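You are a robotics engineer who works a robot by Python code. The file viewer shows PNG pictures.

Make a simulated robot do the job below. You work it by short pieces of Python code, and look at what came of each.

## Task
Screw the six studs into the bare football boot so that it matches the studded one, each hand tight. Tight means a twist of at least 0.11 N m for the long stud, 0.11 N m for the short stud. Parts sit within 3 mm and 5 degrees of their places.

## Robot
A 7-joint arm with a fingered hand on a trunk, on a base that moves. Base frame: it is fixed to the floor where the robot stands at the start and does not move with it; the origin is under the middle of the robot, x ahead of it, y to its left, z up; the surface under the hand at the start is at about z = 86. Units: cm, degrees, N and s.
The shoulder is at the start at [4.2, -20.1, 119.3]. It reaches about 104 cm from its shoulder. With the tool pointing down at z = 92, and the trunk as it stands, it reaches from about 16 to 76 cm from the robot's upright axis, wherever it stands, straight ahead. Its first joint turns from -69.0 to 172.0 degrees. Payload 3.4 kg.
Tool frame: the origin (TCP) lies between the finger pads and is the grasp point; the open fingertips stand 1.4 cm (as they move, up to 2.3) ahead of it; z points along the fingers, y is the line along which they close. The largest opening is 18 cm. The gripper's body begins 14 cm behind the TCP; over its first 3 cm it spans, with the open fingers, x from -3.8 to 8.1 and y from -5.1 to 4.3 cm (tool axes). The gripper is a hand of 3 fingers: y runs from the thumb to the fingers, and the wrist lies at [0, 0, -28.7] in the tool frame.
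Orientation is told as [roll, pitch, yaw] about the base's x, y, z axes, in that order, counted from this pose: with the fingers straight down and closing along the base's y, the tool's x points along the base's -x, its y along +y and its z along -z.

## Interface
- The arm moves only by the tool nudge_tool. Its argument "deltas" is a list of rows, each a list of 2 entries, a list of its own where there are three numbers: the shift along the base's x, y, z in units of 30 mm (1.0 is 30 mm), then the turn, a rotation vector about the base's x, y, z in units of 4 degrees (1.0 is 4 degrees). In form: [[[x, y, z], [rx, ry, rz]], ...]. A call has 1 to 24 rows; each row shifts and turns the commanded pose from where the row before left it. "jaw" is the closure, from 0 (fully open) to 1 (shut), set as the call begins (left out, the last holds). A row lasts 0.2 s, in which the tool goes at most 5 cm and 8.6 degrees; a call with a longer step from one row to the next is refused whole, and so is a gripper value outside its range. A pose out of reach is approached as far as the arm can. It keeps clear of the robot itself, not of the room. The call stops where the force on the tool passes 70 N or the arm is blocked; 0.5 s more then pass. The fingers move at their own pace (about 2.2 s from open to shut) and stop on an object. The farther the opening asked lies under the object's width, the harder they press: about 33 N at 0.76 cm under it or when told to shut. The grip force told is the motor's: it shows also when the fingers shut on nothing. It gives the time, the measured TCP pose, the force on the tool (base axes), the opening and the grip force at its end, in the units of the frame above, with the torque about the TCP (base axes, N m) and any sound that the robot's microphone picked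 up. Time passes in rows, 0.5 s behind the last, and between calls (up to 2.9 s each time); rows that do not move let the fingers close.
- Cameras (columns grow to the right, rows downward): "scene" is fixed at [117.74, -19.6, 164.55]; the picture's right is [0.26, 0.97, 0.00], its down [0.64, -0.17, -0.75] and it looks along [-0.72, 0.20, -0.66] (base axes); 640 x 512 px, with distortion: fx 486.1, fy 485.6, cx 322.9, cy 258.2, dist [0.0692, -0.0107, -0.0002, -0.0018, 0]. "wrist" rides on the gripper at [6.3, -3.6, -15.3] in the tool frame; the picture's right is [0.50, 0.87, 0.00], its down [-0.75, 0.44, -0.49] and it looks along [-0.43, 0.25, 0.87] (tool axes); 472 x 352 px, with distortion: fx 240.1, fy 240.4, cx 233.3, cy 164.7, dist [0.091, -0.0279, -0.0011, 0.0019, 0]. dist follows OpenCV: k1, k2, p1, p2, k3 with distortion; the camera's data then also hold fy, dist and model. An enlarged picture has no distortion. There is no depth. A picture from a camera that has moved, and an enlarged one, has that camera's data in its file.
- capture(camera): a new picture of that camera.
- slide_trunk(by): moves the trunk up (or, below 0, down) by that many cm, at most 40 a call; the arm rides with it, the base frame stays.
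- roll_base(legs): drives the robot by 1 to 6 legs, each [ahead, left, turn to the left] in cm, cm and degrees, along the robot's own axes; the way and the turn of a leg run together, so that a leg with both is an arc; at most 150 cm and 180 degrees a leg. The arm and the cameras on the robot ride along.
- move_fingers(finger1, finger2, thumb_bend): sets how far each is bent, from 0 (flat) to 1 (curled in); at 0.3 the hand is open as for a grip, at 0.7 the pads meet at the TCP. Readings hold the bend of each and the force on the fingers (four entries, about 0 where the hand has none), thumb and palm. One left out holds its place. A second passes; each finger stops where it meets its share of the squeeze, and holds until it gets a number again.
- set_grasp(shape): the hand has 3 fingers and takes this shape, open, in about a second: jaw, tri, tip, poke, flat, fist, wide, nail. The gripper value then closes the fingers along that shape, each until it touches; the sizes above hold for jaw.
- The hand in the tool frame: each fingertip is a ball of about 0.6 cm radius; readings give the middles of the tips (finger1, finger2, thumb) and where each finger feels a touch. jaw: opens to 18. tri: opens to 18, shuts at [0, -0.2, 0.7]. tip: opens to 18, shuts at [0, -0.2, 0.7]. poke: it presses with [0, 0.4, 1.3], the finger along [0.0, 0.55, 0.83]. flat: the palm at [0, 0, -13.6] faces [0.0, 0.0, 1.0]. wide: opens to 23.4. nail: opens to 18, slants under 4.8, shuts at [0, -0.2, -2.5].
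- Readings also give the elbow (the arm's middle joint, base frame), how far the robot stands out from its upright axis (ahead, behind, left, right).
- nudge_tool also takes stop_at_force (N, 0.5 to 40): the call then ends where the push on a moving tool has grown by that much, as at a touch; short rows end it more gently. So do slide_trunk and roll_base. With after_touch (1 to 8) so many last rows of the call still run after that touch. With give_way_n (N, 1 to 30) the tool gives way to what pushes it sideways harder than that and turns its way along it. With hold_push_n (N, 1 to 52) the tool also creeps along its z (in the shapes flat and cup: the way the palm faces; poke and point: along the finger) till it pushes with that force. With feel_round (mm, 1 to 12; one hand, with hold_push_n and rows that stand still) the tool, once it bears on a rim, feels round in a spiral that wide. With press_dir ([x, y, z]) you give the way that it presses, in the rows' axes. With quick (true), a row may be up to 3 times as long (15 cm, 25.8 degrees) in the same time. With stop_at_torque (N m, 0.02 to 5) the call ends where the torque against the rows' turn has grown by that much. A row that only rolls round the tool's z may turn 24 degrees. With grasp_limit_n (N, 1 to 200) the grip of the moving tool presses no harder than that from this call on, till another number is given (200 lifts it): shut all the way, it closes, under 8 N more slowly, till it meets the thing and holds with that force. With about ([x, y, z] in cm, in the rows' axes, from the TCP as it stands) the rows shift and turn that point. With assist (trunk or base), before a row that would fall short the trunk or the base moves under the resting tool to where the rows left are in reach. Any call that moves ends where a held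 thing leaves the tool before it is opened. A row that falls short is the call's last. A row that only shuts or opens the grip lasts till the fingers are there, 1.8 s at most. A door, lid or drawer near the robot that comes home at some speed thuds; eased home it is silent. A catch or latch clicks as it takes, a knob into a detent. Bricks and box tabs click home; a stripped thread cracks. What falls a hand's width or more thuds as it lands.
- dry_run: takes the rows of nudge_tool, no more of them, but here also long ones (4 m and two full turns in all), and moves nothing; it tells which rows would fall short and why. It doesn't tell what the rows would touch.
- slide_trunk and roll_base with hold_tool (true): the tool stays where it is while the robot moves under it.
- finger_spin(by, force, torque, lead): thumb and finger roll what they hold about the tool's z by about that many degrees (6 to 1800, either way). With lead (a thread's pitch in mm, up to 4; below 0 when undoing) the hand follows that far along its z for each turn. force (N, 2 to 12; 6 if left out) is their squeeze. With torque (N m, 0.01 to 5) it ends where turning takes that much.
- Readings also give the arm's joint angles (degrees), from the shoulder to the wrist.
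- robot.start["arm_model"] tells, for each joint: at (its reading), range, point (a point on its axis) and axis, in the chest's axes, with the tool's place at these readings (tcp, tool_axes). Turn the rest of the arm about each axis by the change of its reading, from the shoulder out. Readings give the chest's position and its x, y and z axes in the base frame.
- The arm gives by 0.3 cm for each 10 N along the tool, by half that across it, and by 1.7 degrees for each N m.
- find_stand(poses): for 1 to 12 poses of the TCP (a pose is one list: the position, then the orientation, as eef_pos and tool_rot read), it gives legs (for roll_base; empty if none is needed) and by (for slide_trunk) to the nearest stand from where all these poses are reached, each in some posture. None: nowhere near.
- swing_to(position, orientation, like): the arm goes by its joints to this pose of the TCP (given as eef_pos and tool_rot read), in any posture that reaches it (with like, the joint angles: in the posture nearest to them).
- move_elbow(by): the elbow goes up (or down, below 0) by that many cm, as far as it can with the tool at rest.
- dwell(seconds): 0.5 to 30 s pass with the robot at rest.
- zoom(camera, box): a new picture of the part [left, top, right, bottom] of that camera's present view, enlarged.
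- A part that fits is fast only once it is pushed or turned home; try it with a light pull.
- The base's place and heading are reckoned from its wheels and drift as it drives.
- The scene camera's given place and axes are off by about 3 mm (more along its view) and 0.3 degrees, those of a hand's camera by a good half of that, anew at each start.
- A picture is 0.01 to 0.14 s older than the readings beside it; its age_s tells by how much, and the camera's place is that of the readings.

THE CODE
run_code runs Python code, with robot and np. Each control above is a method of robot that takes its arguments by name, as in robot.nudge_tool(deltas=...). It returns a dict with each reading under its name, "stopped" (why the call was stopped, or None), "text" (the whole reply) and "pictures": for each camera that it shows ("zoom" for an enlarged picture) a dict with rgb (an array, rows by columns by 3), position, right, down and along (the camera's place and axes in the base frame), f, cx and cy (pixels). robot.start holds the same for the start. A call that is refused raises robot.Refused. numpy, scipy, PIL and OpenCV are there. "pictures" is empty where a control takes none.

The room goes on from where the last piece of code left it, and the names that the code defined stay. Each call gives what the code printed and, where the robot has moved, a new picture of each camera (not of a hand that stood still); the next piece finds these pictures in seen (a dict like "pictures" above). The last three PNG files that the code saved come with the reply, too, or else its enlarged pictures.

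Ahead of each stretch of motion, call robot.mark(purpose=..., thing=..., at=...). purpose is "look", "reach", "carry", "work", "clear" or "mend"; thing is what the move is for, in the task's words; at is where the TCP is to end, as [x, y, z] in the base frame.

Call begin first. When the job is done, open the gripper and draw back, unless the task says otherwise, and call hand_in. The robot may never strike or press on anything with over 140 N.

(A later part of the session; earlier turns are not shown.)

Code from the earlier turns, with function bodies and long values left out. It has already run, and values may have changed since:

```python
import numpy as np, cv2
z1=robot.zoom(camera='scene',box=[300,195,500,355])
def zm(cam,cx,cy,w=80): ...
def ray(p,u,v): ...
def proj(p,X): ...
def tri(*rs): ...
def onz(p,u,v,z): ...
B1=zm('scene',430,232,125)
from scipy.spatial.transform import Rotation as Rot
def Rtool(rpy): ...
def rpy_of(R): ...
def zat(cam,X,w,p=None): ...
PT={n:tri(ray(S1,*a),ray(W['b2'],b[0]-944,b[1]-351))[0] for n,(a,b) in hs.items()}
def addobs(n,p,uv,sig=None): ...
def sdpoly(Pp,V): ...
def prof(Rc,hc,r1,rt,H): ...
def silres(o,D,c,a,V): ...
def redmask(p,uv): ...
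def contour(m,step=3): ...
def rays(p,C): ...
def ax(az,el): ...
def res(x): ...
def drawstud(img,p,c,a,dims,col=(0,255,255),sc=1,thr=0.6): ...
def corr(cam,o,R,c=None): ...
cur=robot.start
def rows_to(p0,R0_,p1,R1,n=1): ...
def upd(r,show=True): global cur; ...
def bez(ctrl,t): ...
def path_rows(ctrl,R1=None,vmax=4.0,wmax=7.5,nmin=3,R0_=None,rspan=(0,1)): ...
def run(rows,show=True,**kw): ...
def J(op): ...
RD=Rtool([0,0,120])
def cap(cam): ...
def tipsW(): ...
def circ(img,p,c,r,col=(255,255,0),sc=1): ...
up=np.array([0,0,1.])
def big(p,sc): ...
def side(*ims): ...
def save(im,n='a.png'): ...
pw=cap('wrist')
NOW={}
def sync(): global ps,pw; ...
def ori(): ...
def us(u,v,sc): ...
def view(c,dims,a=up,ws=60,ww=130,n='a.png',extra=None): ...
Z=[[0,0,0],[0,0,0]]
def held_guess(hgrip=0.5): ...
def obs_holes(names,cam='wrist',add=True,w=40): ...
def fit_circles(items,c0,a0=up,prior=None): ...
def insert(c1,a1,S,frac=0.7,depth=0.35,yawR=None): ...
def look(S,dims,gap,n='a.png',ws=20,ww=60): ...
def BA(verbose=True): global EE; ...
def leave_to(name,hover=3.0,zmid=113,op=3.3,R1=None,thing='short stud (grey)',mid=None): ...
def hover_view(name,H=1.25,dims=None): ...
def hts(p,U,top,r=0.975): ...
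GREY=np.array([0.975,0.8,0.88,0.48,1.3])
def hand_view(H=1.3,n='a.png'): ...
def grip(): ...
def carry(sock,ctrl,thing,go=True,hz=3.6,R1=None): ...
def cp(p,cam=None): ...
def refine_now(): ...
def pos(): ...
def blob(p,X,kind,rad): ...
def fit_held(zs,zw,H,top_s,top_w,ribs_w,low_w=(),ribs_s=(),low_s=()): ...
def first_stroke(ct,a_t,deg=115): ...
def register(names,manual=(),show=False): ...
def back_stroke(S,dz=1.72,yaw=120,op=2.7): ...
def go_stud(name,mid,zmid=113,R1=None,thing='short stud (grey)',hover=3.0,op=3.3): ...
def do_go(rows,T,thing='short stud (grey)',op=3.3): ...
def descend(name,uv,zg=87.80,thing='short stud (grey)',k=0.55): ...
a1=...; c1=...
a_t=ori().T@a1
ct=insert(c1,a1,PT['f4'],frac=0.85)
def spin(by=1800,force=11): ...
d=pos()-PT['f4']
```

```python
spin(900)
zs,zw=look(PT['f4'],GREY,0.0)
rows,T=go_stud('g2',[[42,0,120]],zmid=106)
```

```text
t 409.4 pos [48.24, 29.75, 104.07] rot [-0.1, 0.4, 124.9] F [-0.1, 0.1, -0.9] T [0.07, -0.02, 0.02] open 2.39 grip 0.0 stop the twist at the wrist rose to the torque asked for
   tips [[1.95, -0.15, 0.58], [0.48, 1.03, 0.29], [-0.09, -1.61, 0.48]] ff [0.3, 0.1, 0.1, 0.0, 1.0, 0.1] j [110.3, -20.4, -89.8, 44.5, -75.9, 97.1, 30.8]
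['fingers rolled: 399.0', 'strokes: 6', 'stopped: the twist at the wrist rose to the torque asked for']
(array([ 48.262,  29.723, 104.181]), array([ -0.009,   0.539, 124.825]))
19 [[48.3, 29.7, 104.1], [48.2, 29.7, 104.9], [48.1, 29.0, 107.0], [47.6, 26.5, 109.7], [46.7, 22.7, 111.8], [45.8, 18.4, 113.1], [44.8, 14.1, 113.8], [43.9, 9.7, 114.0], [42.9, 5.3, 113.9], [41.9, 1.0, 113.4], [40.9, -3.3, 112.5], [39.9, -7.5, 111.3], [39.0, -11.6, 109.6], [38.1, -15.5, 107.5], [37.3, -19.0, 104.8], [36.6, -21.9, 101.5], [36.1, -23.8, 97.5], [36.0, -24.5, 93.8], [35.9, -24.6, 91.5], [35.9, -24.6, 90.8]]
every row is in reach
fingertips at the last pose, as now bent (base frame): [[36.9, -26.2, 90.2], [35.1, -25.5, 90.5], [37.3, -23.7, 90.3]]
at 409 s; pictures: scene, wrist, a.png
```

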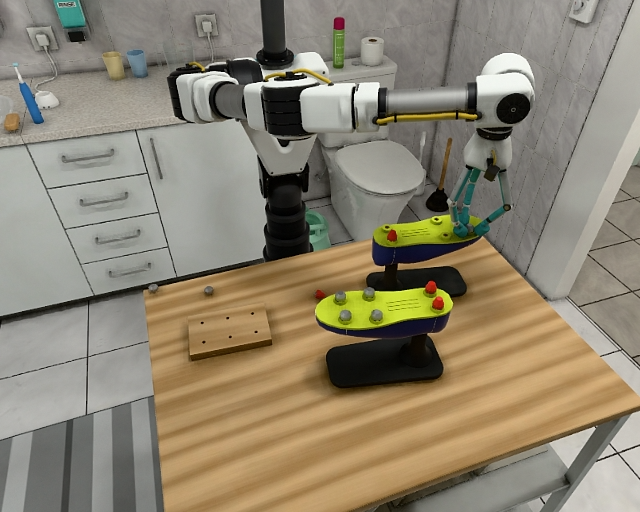

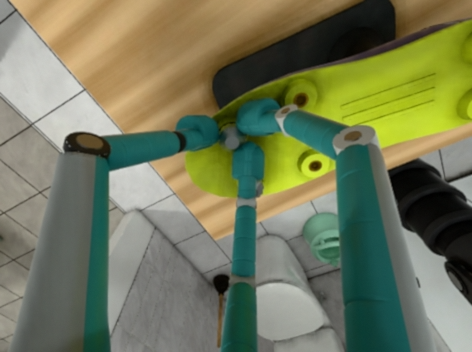

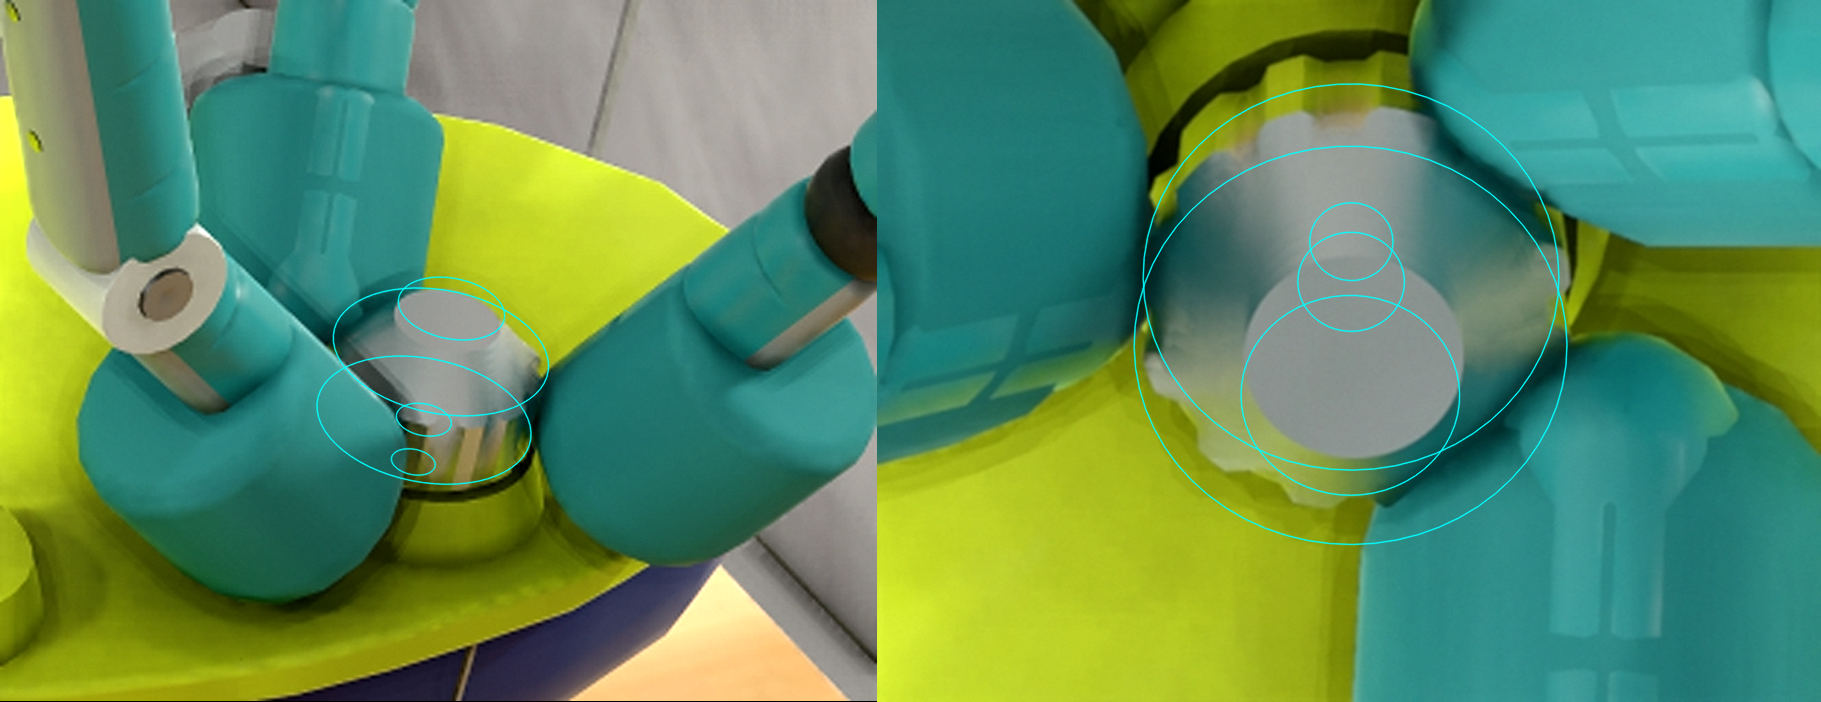

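```python
print(cur['text'])
B1n=zm('scene',430,232,125)
save(np.vstack([side(B1['rgb'],B1n['rgb']),side(z1['pictures']['zoom']['rgb'],zm('scene',400,275,200)['rgb'])]))
ims,o=obs_holes(['h1','f1','f2'],cam='scene',add=False,w=20)
for n,(z,c) in o.items(): print(n,onz(cp(z),*c,PT[n][2])-PT[n])
save(side(*ims),'b.png')
```

```text
clock: 409.4
eef_pos: [48.24, 29.75, 104.07]
tool_rot: [-0.1, 0.4, 124.9]
wrist_force: [-0.1, 0.1, -0.9]
mean force: [0.36, 1.0, -0.12]
wrist_torque: [0.07, -0.02, 0.02]
opening: 2.39
gripper_force: 0.0
shape: tip
bend: [0.66, 0.72, 0.63]
finger forces: [0.3, 0.1, 0.1, 0.0, 1.0, 0.1]
fingertips: [[1.95, -0.15, 0.58], [0.48, 1.03, 0.29], [-0.09, -1.61, 0.48]]
touch: [-, -, [0.18, -1.21, 0.48]]
joint angles: [110.3, -20.4, -89.8, 44.5, -75.9, 97.1, 30.8]
elbow: [38.24, -3.73, 127.5]
trunk travel left (down, up): [-28.6, 25.6]
robot x, y, heading: [-0.32, -0.09, -0.4]
stands out: [58.9, 25.5, 34.7, 27.6]
chest position: [1.15, -0.03, 118.25]
chest axes: [[0.9973, 0.0, -0.0735], [0.0, 1.0, -0.0002], [0.0735, 0.0002, 0.9973]]
fingers rolled: 399.0
strokes: 6
stopped: the twist at the wrist rose to the torque asked for
h1 [314.267 243.386] [320.251 256.228] [0.606 1.018]
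f1 [323.279 257.004] [321.005 255.534] [0.584 1.035]
f2 [310.68  259.224] [319.956 256.319] [0.613 1.044]
h1 [-0.27   0.013  0.   ]
f1 [0.043 0.006 0.   ]
f2 [ 0.029 -0.148  0.   ]
at 409 s; pictures: a.png, b.png
```

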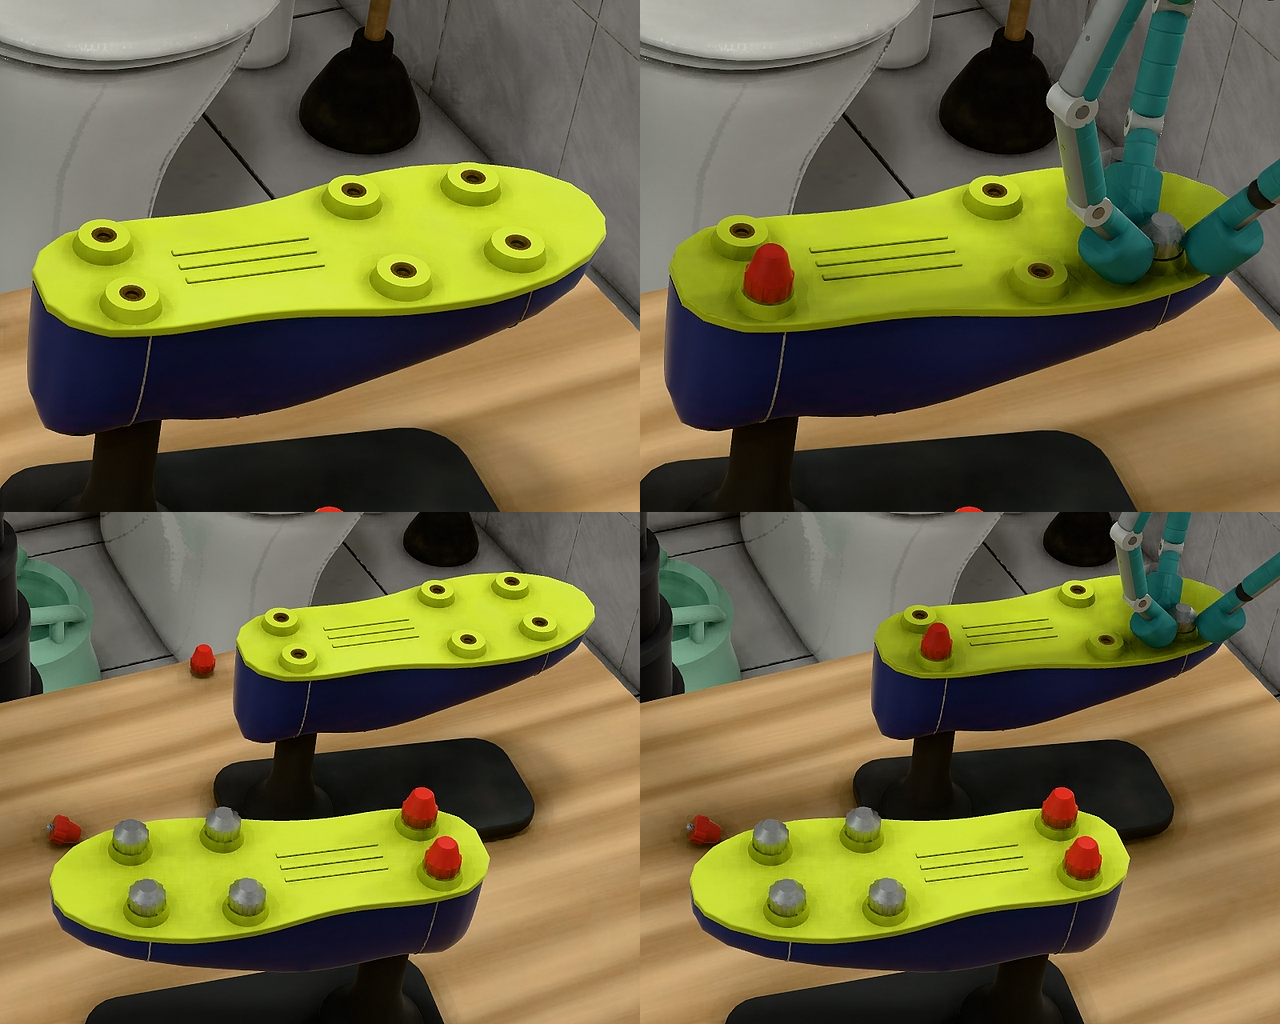

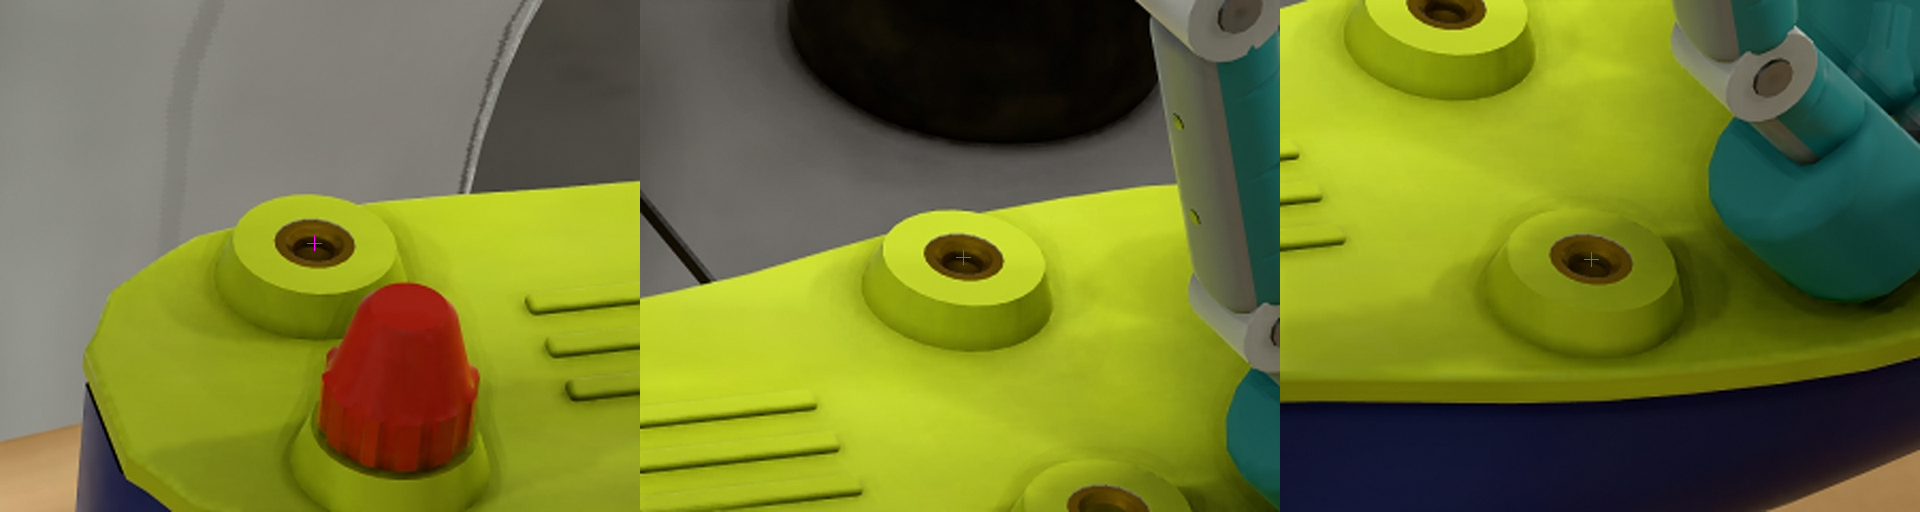

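```python
SOCK=['h1','h2','f1','f2','f3','f4']
PT0={n:PT[n].copy() for n in SOCK}
def boot_update(names):
    ims,o=obs_holes(names,cam='scene',add=False,w=20)
    A=np.array([PT0[n][:2] for n in o]); B=np.array([onz(cp(z),*c,PT0[n][2])[:2] for n,(z,c) in o.items()])
    a,b=A-A.mean(0),B-B.mean(0); th=np.arctan2((a[:,0]*b[:,1]-a[:,1]*b[:,0]).sum(),(a*b).sum())
    R=np.array([[np.cos(th),-np.sin(th)],[np.sin(th),np.cos(th)]])
    for n in SOCK: PT[n]=np.r_[R@(PT0[n][:2]-A.mean(0))+B.mean(0),PT0[n][2]]
    print('boot turn',np.degrees(th),'res',np.abs(a@R.T-b).max(),{n:np.round(PT[n]-PT0[n],2)[:2].tolist() for n in SOCK})
boot_update(['h1','f1','f2'])
register(['f1','f2'],show=True)
robot.mark(purpose='mend',thing='tighten the short stud (grey)',at=list(map(float,PT['f4']+[0,0,1.35])))
rows,pts=path_rows([PT['f4']+[0,0,1.35]],Rtool([0,0,125]),nmin=2)
run([Z]+rows,jaw=J(3.0)); print(sync())
register(['f2'])
print(pos()-PT['f4'])
zs,zw=look(PT['f4'],GREY,0.0)
```

```text
h1 [314.294 243.394] [320.251 256.228] [0.606 1.019]
f1 [323.319 257.062] [321.005 255.534] [0.584 1.033]
f2 [310.621 259.207] [319.956 256.319] [0.613 1.043]
boot turn -1.6310511293395045 res 0.005881107965604038 {'h1': [-0.27, 0.01], 'h2': [-0.28, -0.1], 'f1': [0.04, 0.01], 'f2': [0.03, -0.15], 'f3': [0.19, -0.01], 'f4': [0.18, -0.13]}
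f1 [232.223 179.621] [237.694 175.745] [0.841 1.06 ]
f2 [233.445 180.708] [237.579 174.894] [0.959 1.098]
reg res [ 0.5  0.  -0.4 -0.  -0.1  0.   0.3  0.3 -0.4  0.2]
refined [ 48.287  29.687 104.194] [ -0.004   0.543 124.847] e [-0.006  0.001  0.023] [ 0.026 -0.032  0.013]
t 410.9 pos [48.78, 29.52, 104.28] rot [-0.2, -0.3, 124.9] F [-0.2, -0.1, 0.1] T [0.0, -0.01, -0.03] open 3.06 grip 0.2 stop None
   tips [[1.83, 0.92, 0.67], [-1.79, 1.08, 0.8], [0.03, -2.07, 0.66]] ff [0.0, 0.1, 0.1, 0.0, 0.0, 0.0] j [110.1, -19.9, -89.6, 43.8, -75.8, 97.0, 29.8]
(array([ 48.854,  29.435, 104.377]), array([ -0.192,  -0.264, 124.928]))
f2 [240.753 176.057] [237.017 174.815] [0.931 1.091]
reg res [-0.  -0.   0.1 -0.1 -0.   0.2  0.2 -0.1]
refined [ 48.869  29.453 104.37 ] [ -0.197  -0.265 124.927] e [ 0.004 -0.004 -0.001] [ 0.014  0.017 -0.007]
[-0.04  -0.005  1.276]
at 411 s; pictures: scene, wrist, b.png, a.png
```

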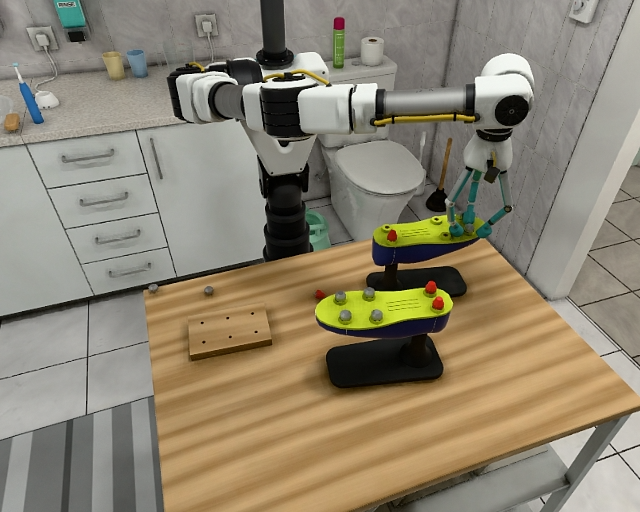

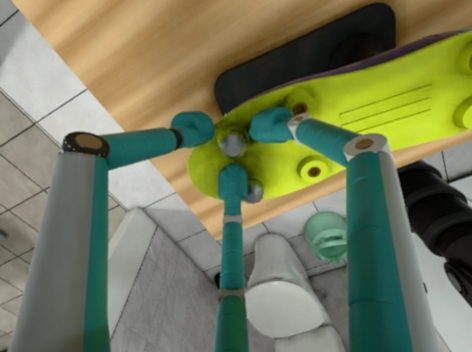

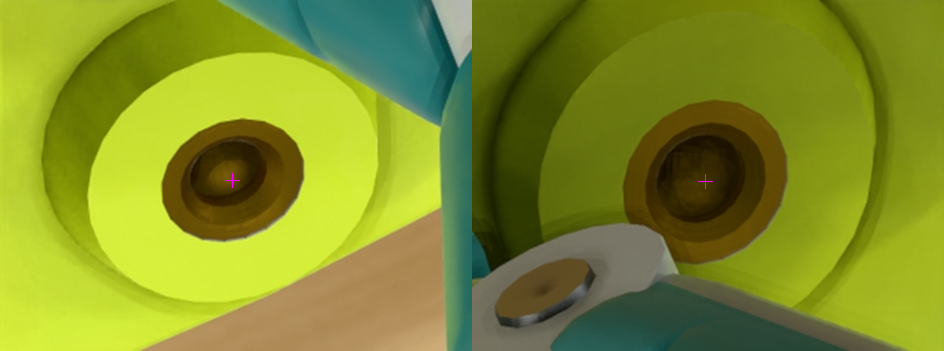

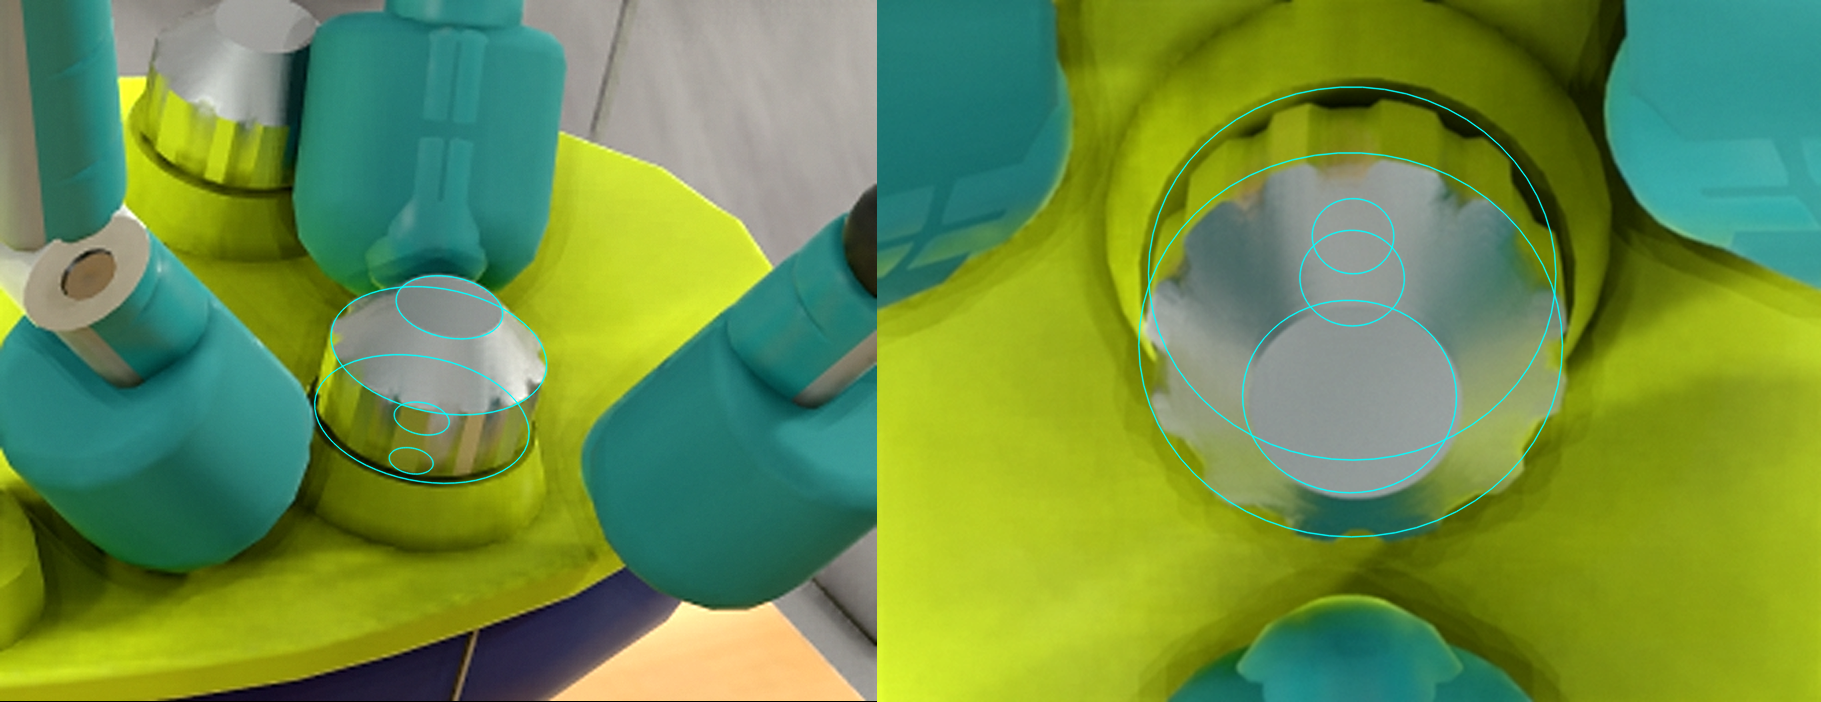

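```python
zs0=zs
robot.mark(purpose='work',thing='tighten the short stud (grey)',at=list(map(float,PT['f4']+[0,0,1.3])))
r=run([Z],jaw=1.0,grasp_limit_n=15); print(cur.get('touch'))
r=run([[[0,0,0],[0,0,-0.6]]]*22+[Z,Z],stop_at_torque=0.15); print(cur.get('touch')); print(r['text'][-200:])
sync()
zs,zw=look(PT['f4'],None,0.0)
save(side(*[np.clip(big(z,2)[300:800,400:900]*1.2,0,255).astype(np.uint8) for z in (zs0,zs)]),'b.png')
```

```text
t 412.1 pos [48.69, 29.55, 104.4] rot [-0.2, -0.2, 125.0] F [-0.2, 0.1, 0.1] T [0.0, 0.04, 0.02] open 1.64 grip 14.9 stop None
   tips [[1.18, 0.56, 0.76], [-1.04, 0.76, 0.74], [-0.02, -1.19, 0.57]] ff [13.3, 13.7, 0.0, 0.0, 13.0, 0.0] j [110.1, -20.0, -89.6, 43.8, -75.8, 96.9, 29.8]
[[0.95, 0.52, 0.71], [-0.88, 0.46, 0.64], [0.05, -0.89, 0.57]]
t 416.1 pos [48.8, 29.41, 104.36] rot [-0.3, -0.3, 103.2] F [-0.7, 0.7, -0.5] T [-0.01, 0.02, 0.17] open 1.66 grip 14.7 stop stopped in row 10: the torque grew by the amount asked; the commanded pose is now the measured one
   tips [[1.22, 0.87, 0.66], [-1.01, 0.82, 0.67], [-0.02, -1.19, 0.57]] ff [13.4, 14.7, 0.0, 0.1, 13.4, 0.0] j [110.6, -19.9, -90.5, 43.9, -74.9, 96.5, 51.3]
[[0.85, 0.61, 0.68], [-0.71, 0.59, 0.66], [-0.01, -0.86, 0.55]]
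4, -0.03, 118.25]
chest axes: [[0.9973, 0.0, -0.0734], [0.0, 1.0, -0.0002], [0.0734, 0.0002, 0.9973]]
stopped in row 10: the torque grew by the amount asked; the commanded pose is now the measured one
at 416 s; pictures: scene, wrist, a.png, b.png
```

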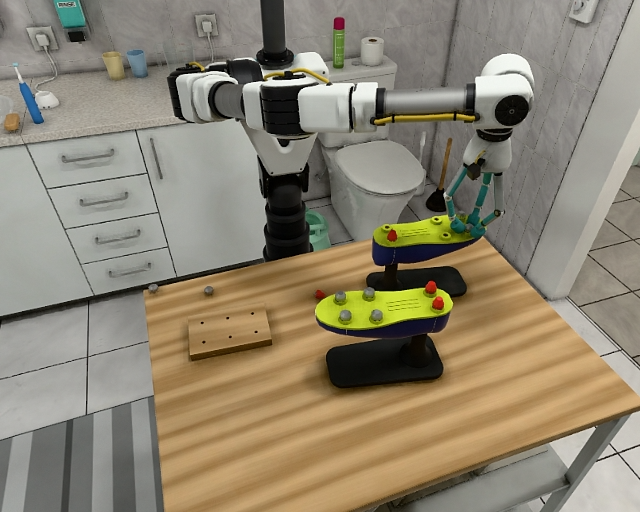

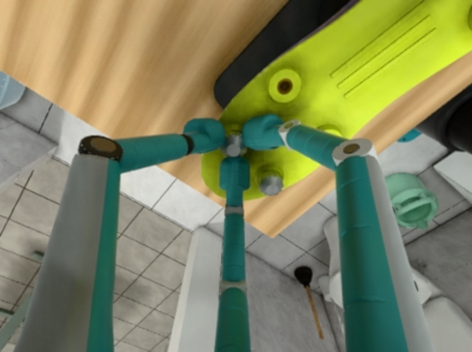

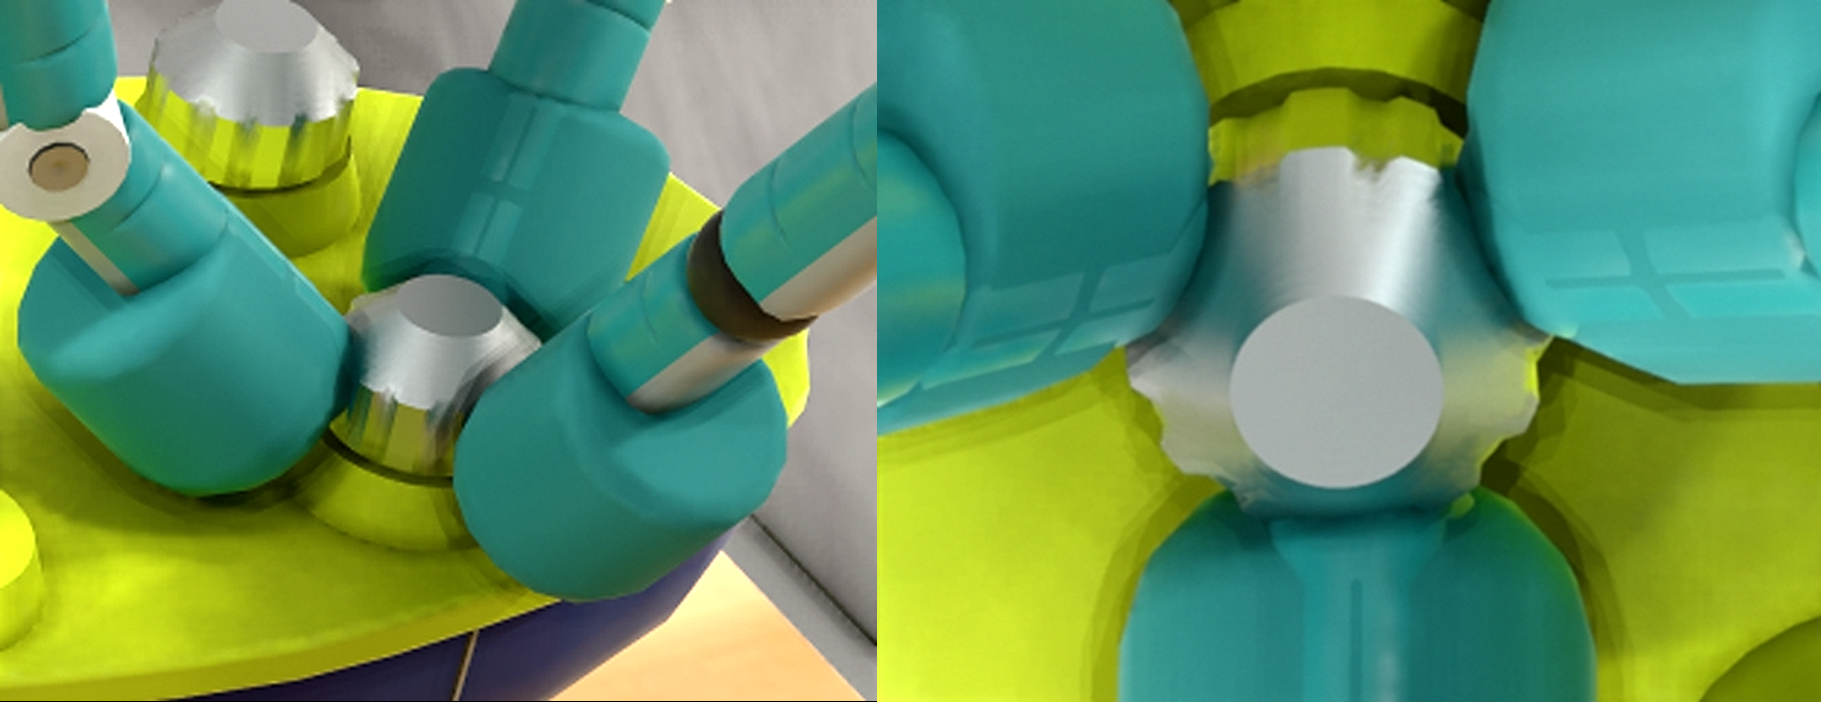

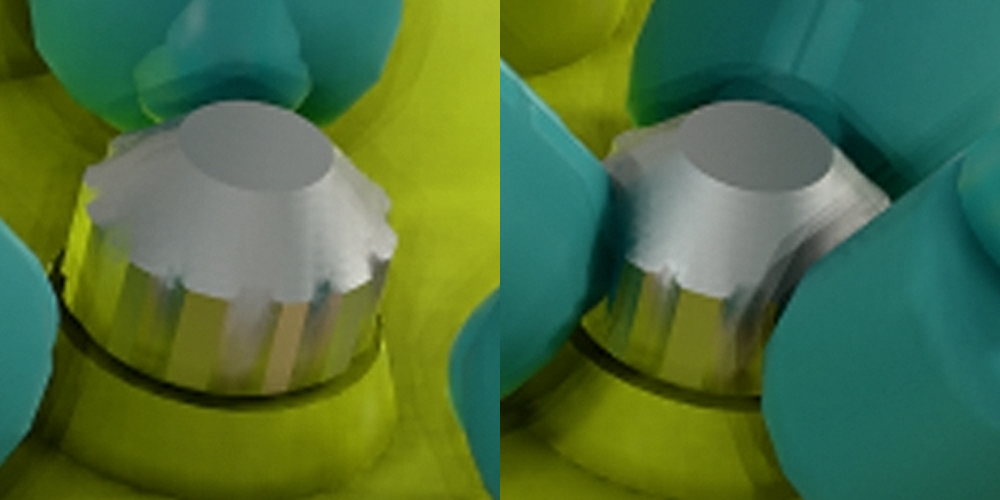

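```python
robot.mark(purpose='clear',thing='screwed-in stud',at=list(map(float,pos())))
run([Z],jaw=J(3.3),grasp_limit_n=7)
rows,T=go_stud('g2',[[42,0,120]],zmid=104)
do_go(rows,T)
zs,zw=hover_view('g2')
```

```text
t 417.4 pos [48.77, 29.45, 104.25] rot [-0.4, -0.2, 103.1] F [0.2, 0.5, 0.4] T [0.0, -0.03, 0.01] open 3.2 grip 0.1 stop None
   tips [[1.92, 1.18, 0.73], [-2.0, 1.16, 0.82], [-0.1, -2.32, 0.64]] ff [0.0, 0.1, 0.0, 0.0, 0.0, 0.0] j [110.6, -19.8, -90.5, 44.2, -75.0, 96.4, 51.8]
19 [[48.8, 29.4, 104.2], [48.8, 29.4, 105.0], [48.6, 28.7, 107.1], [48.0, 26.3, 109.8], [47.1, 22.5, 111.8], [46.2, 18.3, 113.0], [45.2, 14.0, 113.6], [44.1, 9.7, 113.8], [43.1, 5.4, 113.5], [42.1, 1.1, 112.9], [41.1, -3.2, 112.0], [40.1, -7.3, 110.8], [39.1, -11.3, 109.1], [38.2, -15.2, 107.1], [37.4, -18.7, 104.5], [36.6, -21.7, 101.3], [36.1, -23.7, 97.4], [36.0, -24.5, 93.8], [35.9, -24.6, 91.5], [35.9, -24.6, 90.8]]
every row is in reach
fingertips at the last pose, as now bent (base frame): [[35.9, -26.8, 90.2], [33.9, -23.4, 90.2], [37.9, -23.4, 90.1]]
t 421.6 pos [36.08, -24.53, 90.94] rot [0.0, -0.2, 120.2] F [-0.1, 0.1, 0.4] T [0.03, 0.01, -0.02] open 3.23 grip 0.0 stop None
   tips [[1.92, 1.18, 0.73], [-1.92, 1.15, 0.73], [-0.1, -2.32, 0.64]] ff [0.0, 0.0, 0.1, 0.0, 0.1, 0.0] j [91.1, 70.0, -87.9, 125.5, -90.6, 90.7, 25.3]
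(array([ 36.189, -24.529,  90.982]), array([  0.021,  -0.185, 120.172]))
at 422 s; pictures: scene, wrist, a.png
```

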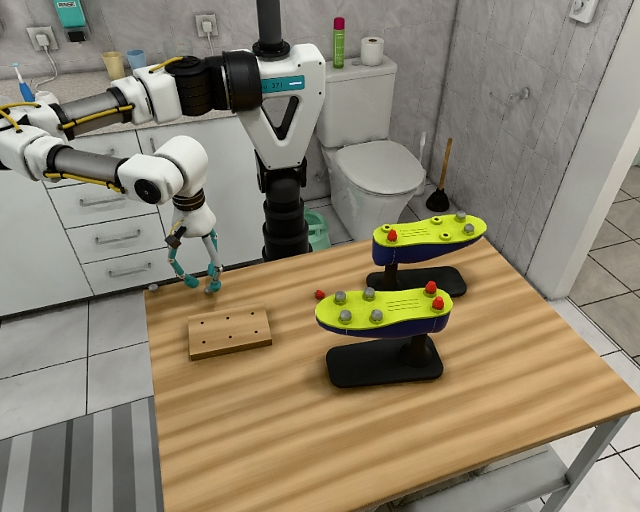

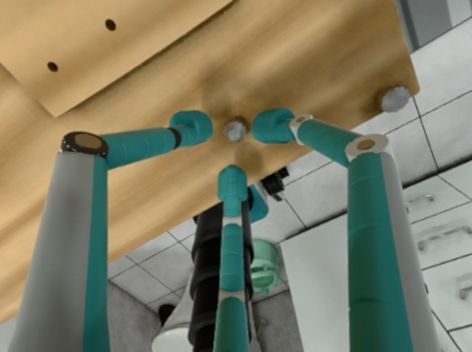

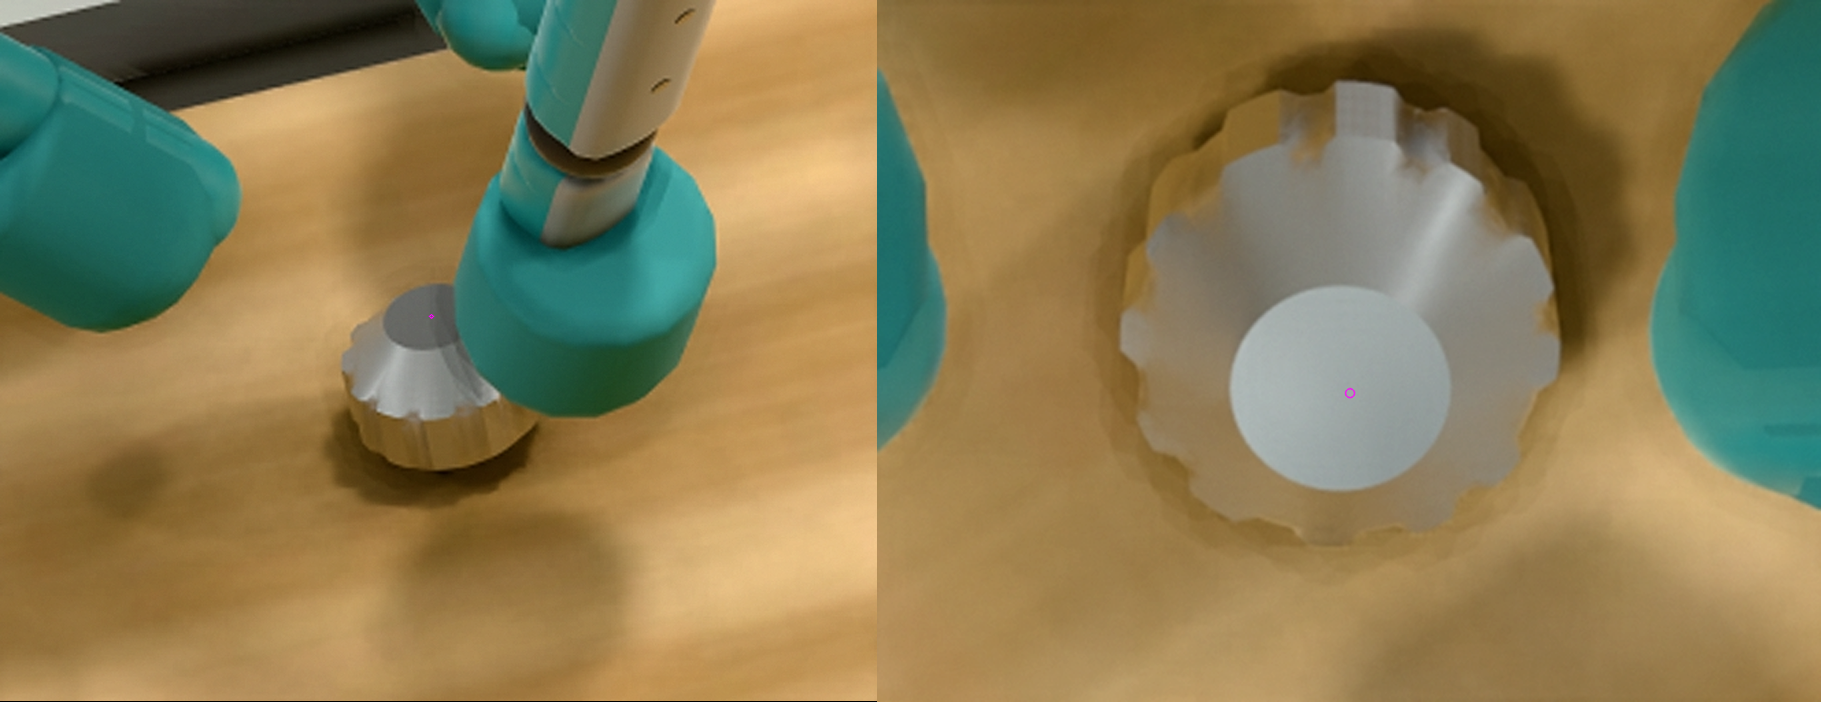

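```python
def descend(name,uv,zg=87.80,thing='short stud (grey)',k=0.7,Rd=None):
    Rd=RD if Rd is None else Rd
    tp=onz(cp(zw),*us(uv[0]-877,uv[1],2),PT[name][2]+(NOW['p'][2]-pos()[2]))
    d=tp-NOW['p']-ori()@np.array([-0.07,0.05,0]); tgt=pos()+[k*d[0],k*d[1],0]; tgt[2]=zg
    print('offset',d)
    robot.mark(purpose='reach',thing=thing,at=list(map(float,tgt)))
    R1=Rot.from_rotvec(0.4*Rot.from_matrix(Rd@ori().T).as_rotvec()).as_matrix()@ori()
    rows,pts=path_rows([tgt+[0,0,1.5],tgt],R1,vmax=1.0)
    run(rows,stop_at_force=4); print(sync(),tgt)
zg1=zat('wrist',PT['g1']-up*0.5,44,cp(pw)); im=big(zg1,2); circ(im,cp(zg1),PT['g1'],0.02,(255,0,255),sc=2); save(im,'b.png')
descend('g2',(1340,388))
zs,zw=hand_view()
```

```text
offset [-0.125 -0.04  -3.197]
t 423.5 pos [35.99, -24.55, 87.74] rot [0.0, -0.3, 120.2] F [-0.2, -0.5, -0.5] T [0.0, -0.01, -0.03] open 3.23 grip 0.0 stop None
   tips [[1.92, 1.18, 0.73], [-1.92, 1.15, 0.73], [-0.1, -2.32, 0.64]] ff [0.0, 0.0, 0.0, 0.0, 0.1, 0.1] j [87.7, 70.2, -89.4, 125.4, -94.3, 87.5, 25.1]
(array([ 36.097, -24.575,  87.726]), array([  0.033,  -0.218, 120.1  ])) [ 36.047 -24.557  87.8  ]
at 423 s; pictures: scene, wrist, b.png, a.png
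```

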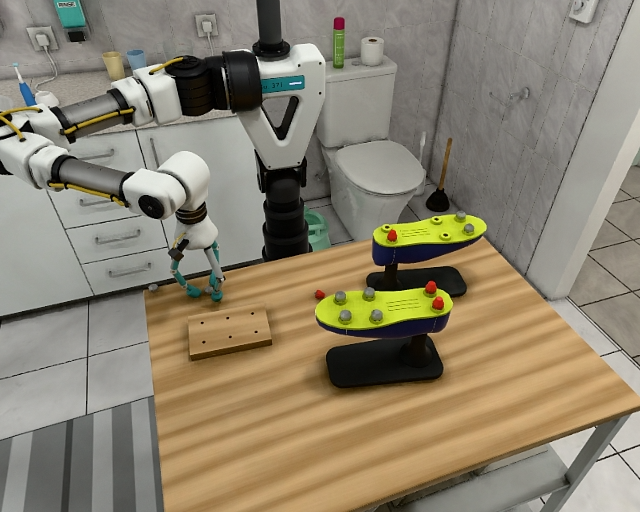

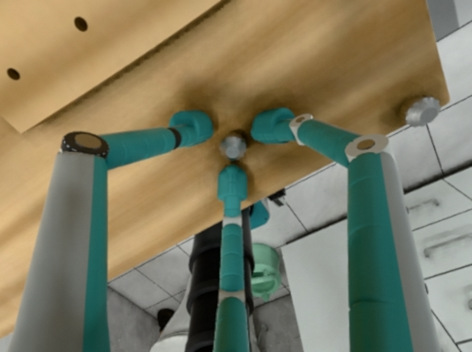

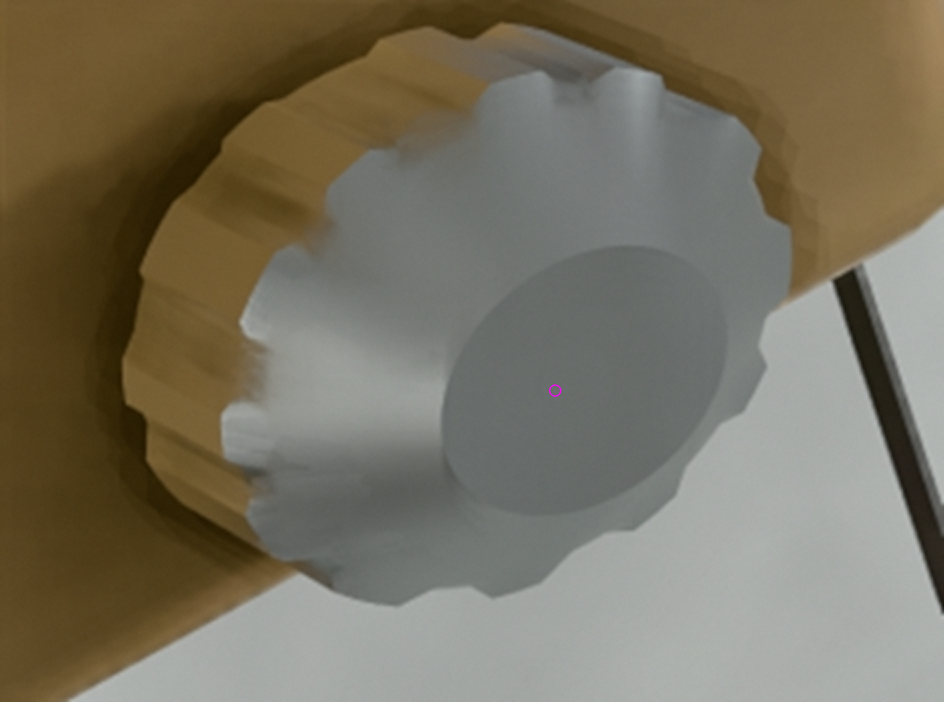

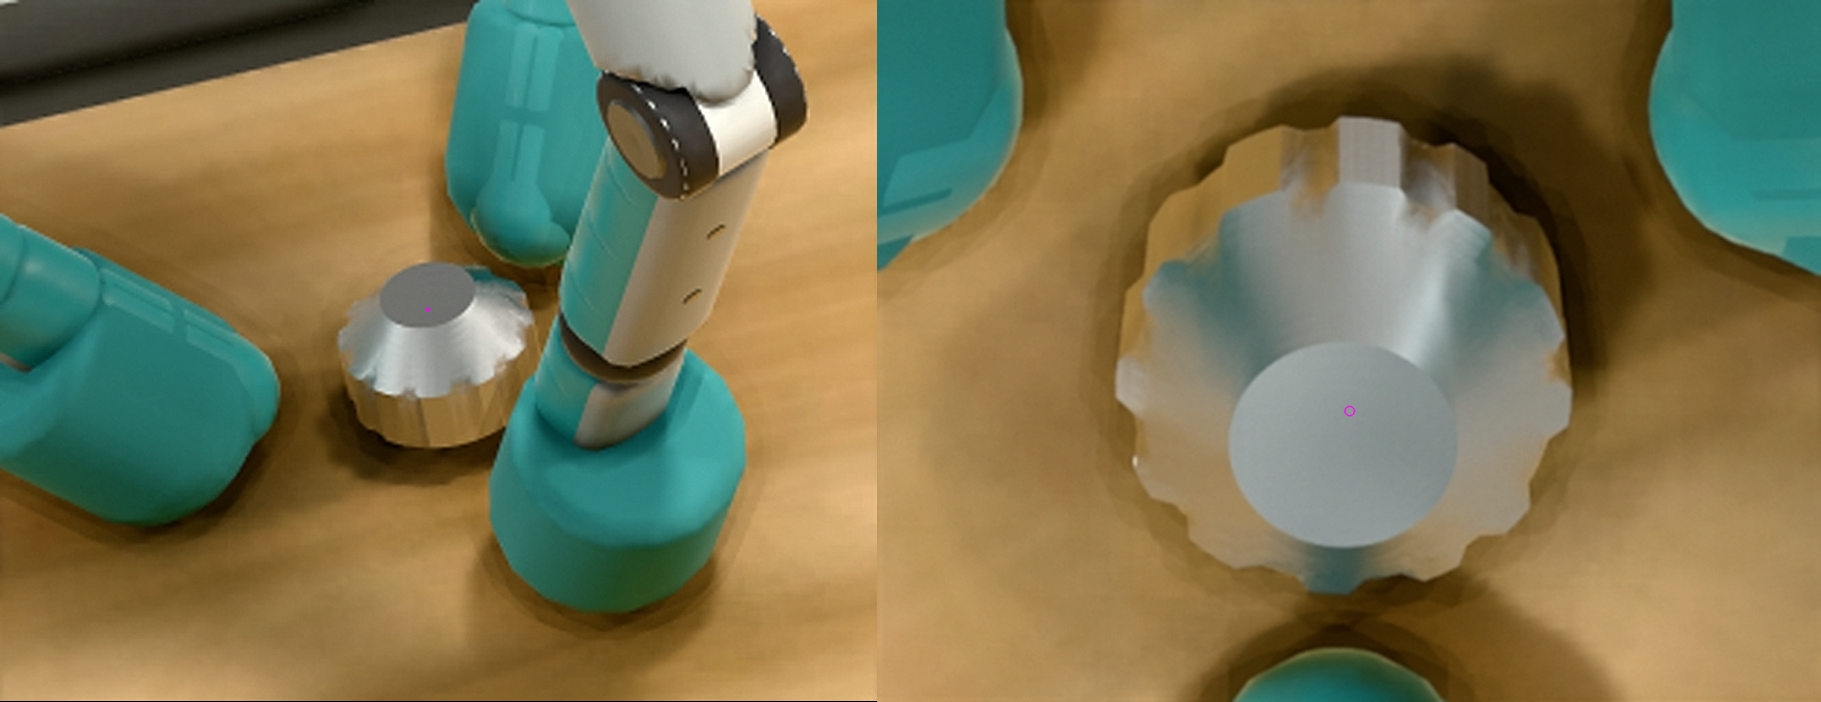

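```python
print('g1 from wrist',onz(cp(zg1),*us(584,380,2),PT['g1'][2]),PT['g1'])
if grip():
    boot_update(['h1','f1','f2'])
    carry('f1',[pos()+[0,0,14],[37,-14,116],[40,8,116]],'short stud (grey) to middle socket')
    zs,zw=hand_view()
    for n in ('f2','h1'): print(n,proj(cp(pw),PT[n])[0])
```

```text
g1 from wrist [ 32.089 -36.435  87.764] [ 32.101 -36.339  87.764]
t 424.8 pos [36.01, -24.55, 87.75] rot [-0.1, -0.2, 120.2] F [-0.4, -0.3, 0.4] T [-0.04, -0.03, 0.02] open 1.57 grip 7.0 stop None
   tips [[1.19, 0.73, 0.71], [-1.33, 0.74, 0.67], [0.07, -1.25, 0.72]] ff [5.4, 6.2, 0.1, 0.0, 6.1, 0.0] j [87.7, 70.2, -89.4, 125.4, -94.3, 87.5, 25.1]
[[0.88, 0.6, 0.64], [-0.9, 0.7, 0.69], [-0.09, -0.88, 0.72]]
h1 [320.703 256.189] [319.74  256.475] [0.605 1.014]
f1 [320.147 255.733] [319.789 256.044] [0.584 1.028]
f2 [320.913 255.995] [320.67  256.437] [0.604 1.035]
boot turn -1.628535803501032 res 0.005439451073105062 {'h1': [-0.27, 0.01], 'h2': [-0.28, -0.1], 'f1': [0.04, 0.01], 'f2': [0.03, -0.14], 'f3': [0.19, -0.01], 'f4': [0.18, -0.13]}
19 [[36.0, -24.6, 87.8], [36.0, -24.4, 90.5], [36.3, -22.3, 97.8], [36.8, -17.4, 104.4], [37.7, -10.7, 109.1], [38.9, -3.0, 112.0], [40.1, 5.0, 113.4], [41.6, 13.2, 113.2], [43.1, 21.1, 111.2], [43.8, 24.6, 107.4]]
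t 429.1 pos [43.73, 24.67, 106.62] rot [0.4, 0.0, 120.1] F [-0.1, -0.3, -0.3] T [0.02, -0.03, -0.02] open 1.64 grip 7.7 stop None
   tips [[1.17, 0.84, 0.69], [-1.13, 0.82, 0.57], [0.07, -1.25, 0.72]] ff [6.7, 7.2, 0.1, 0.0, 5.1, 0.1] j [111.5, -10.0, -90.1, 64.2, -72.2, 95.0, 44.8]
(array([ 43.854,  24.706, 106.834]), array([  0.428,  -0.151, 120.106])) [[0.85, 0.6, 0.7], [-0.83, 0.73, 0.74], [-0.07, -0.86, 0.75]]
f2 [202.255  66.629]
h1 [369.955  56.69 ]
at 429 s; pictures: scene, wrist, a.png
```

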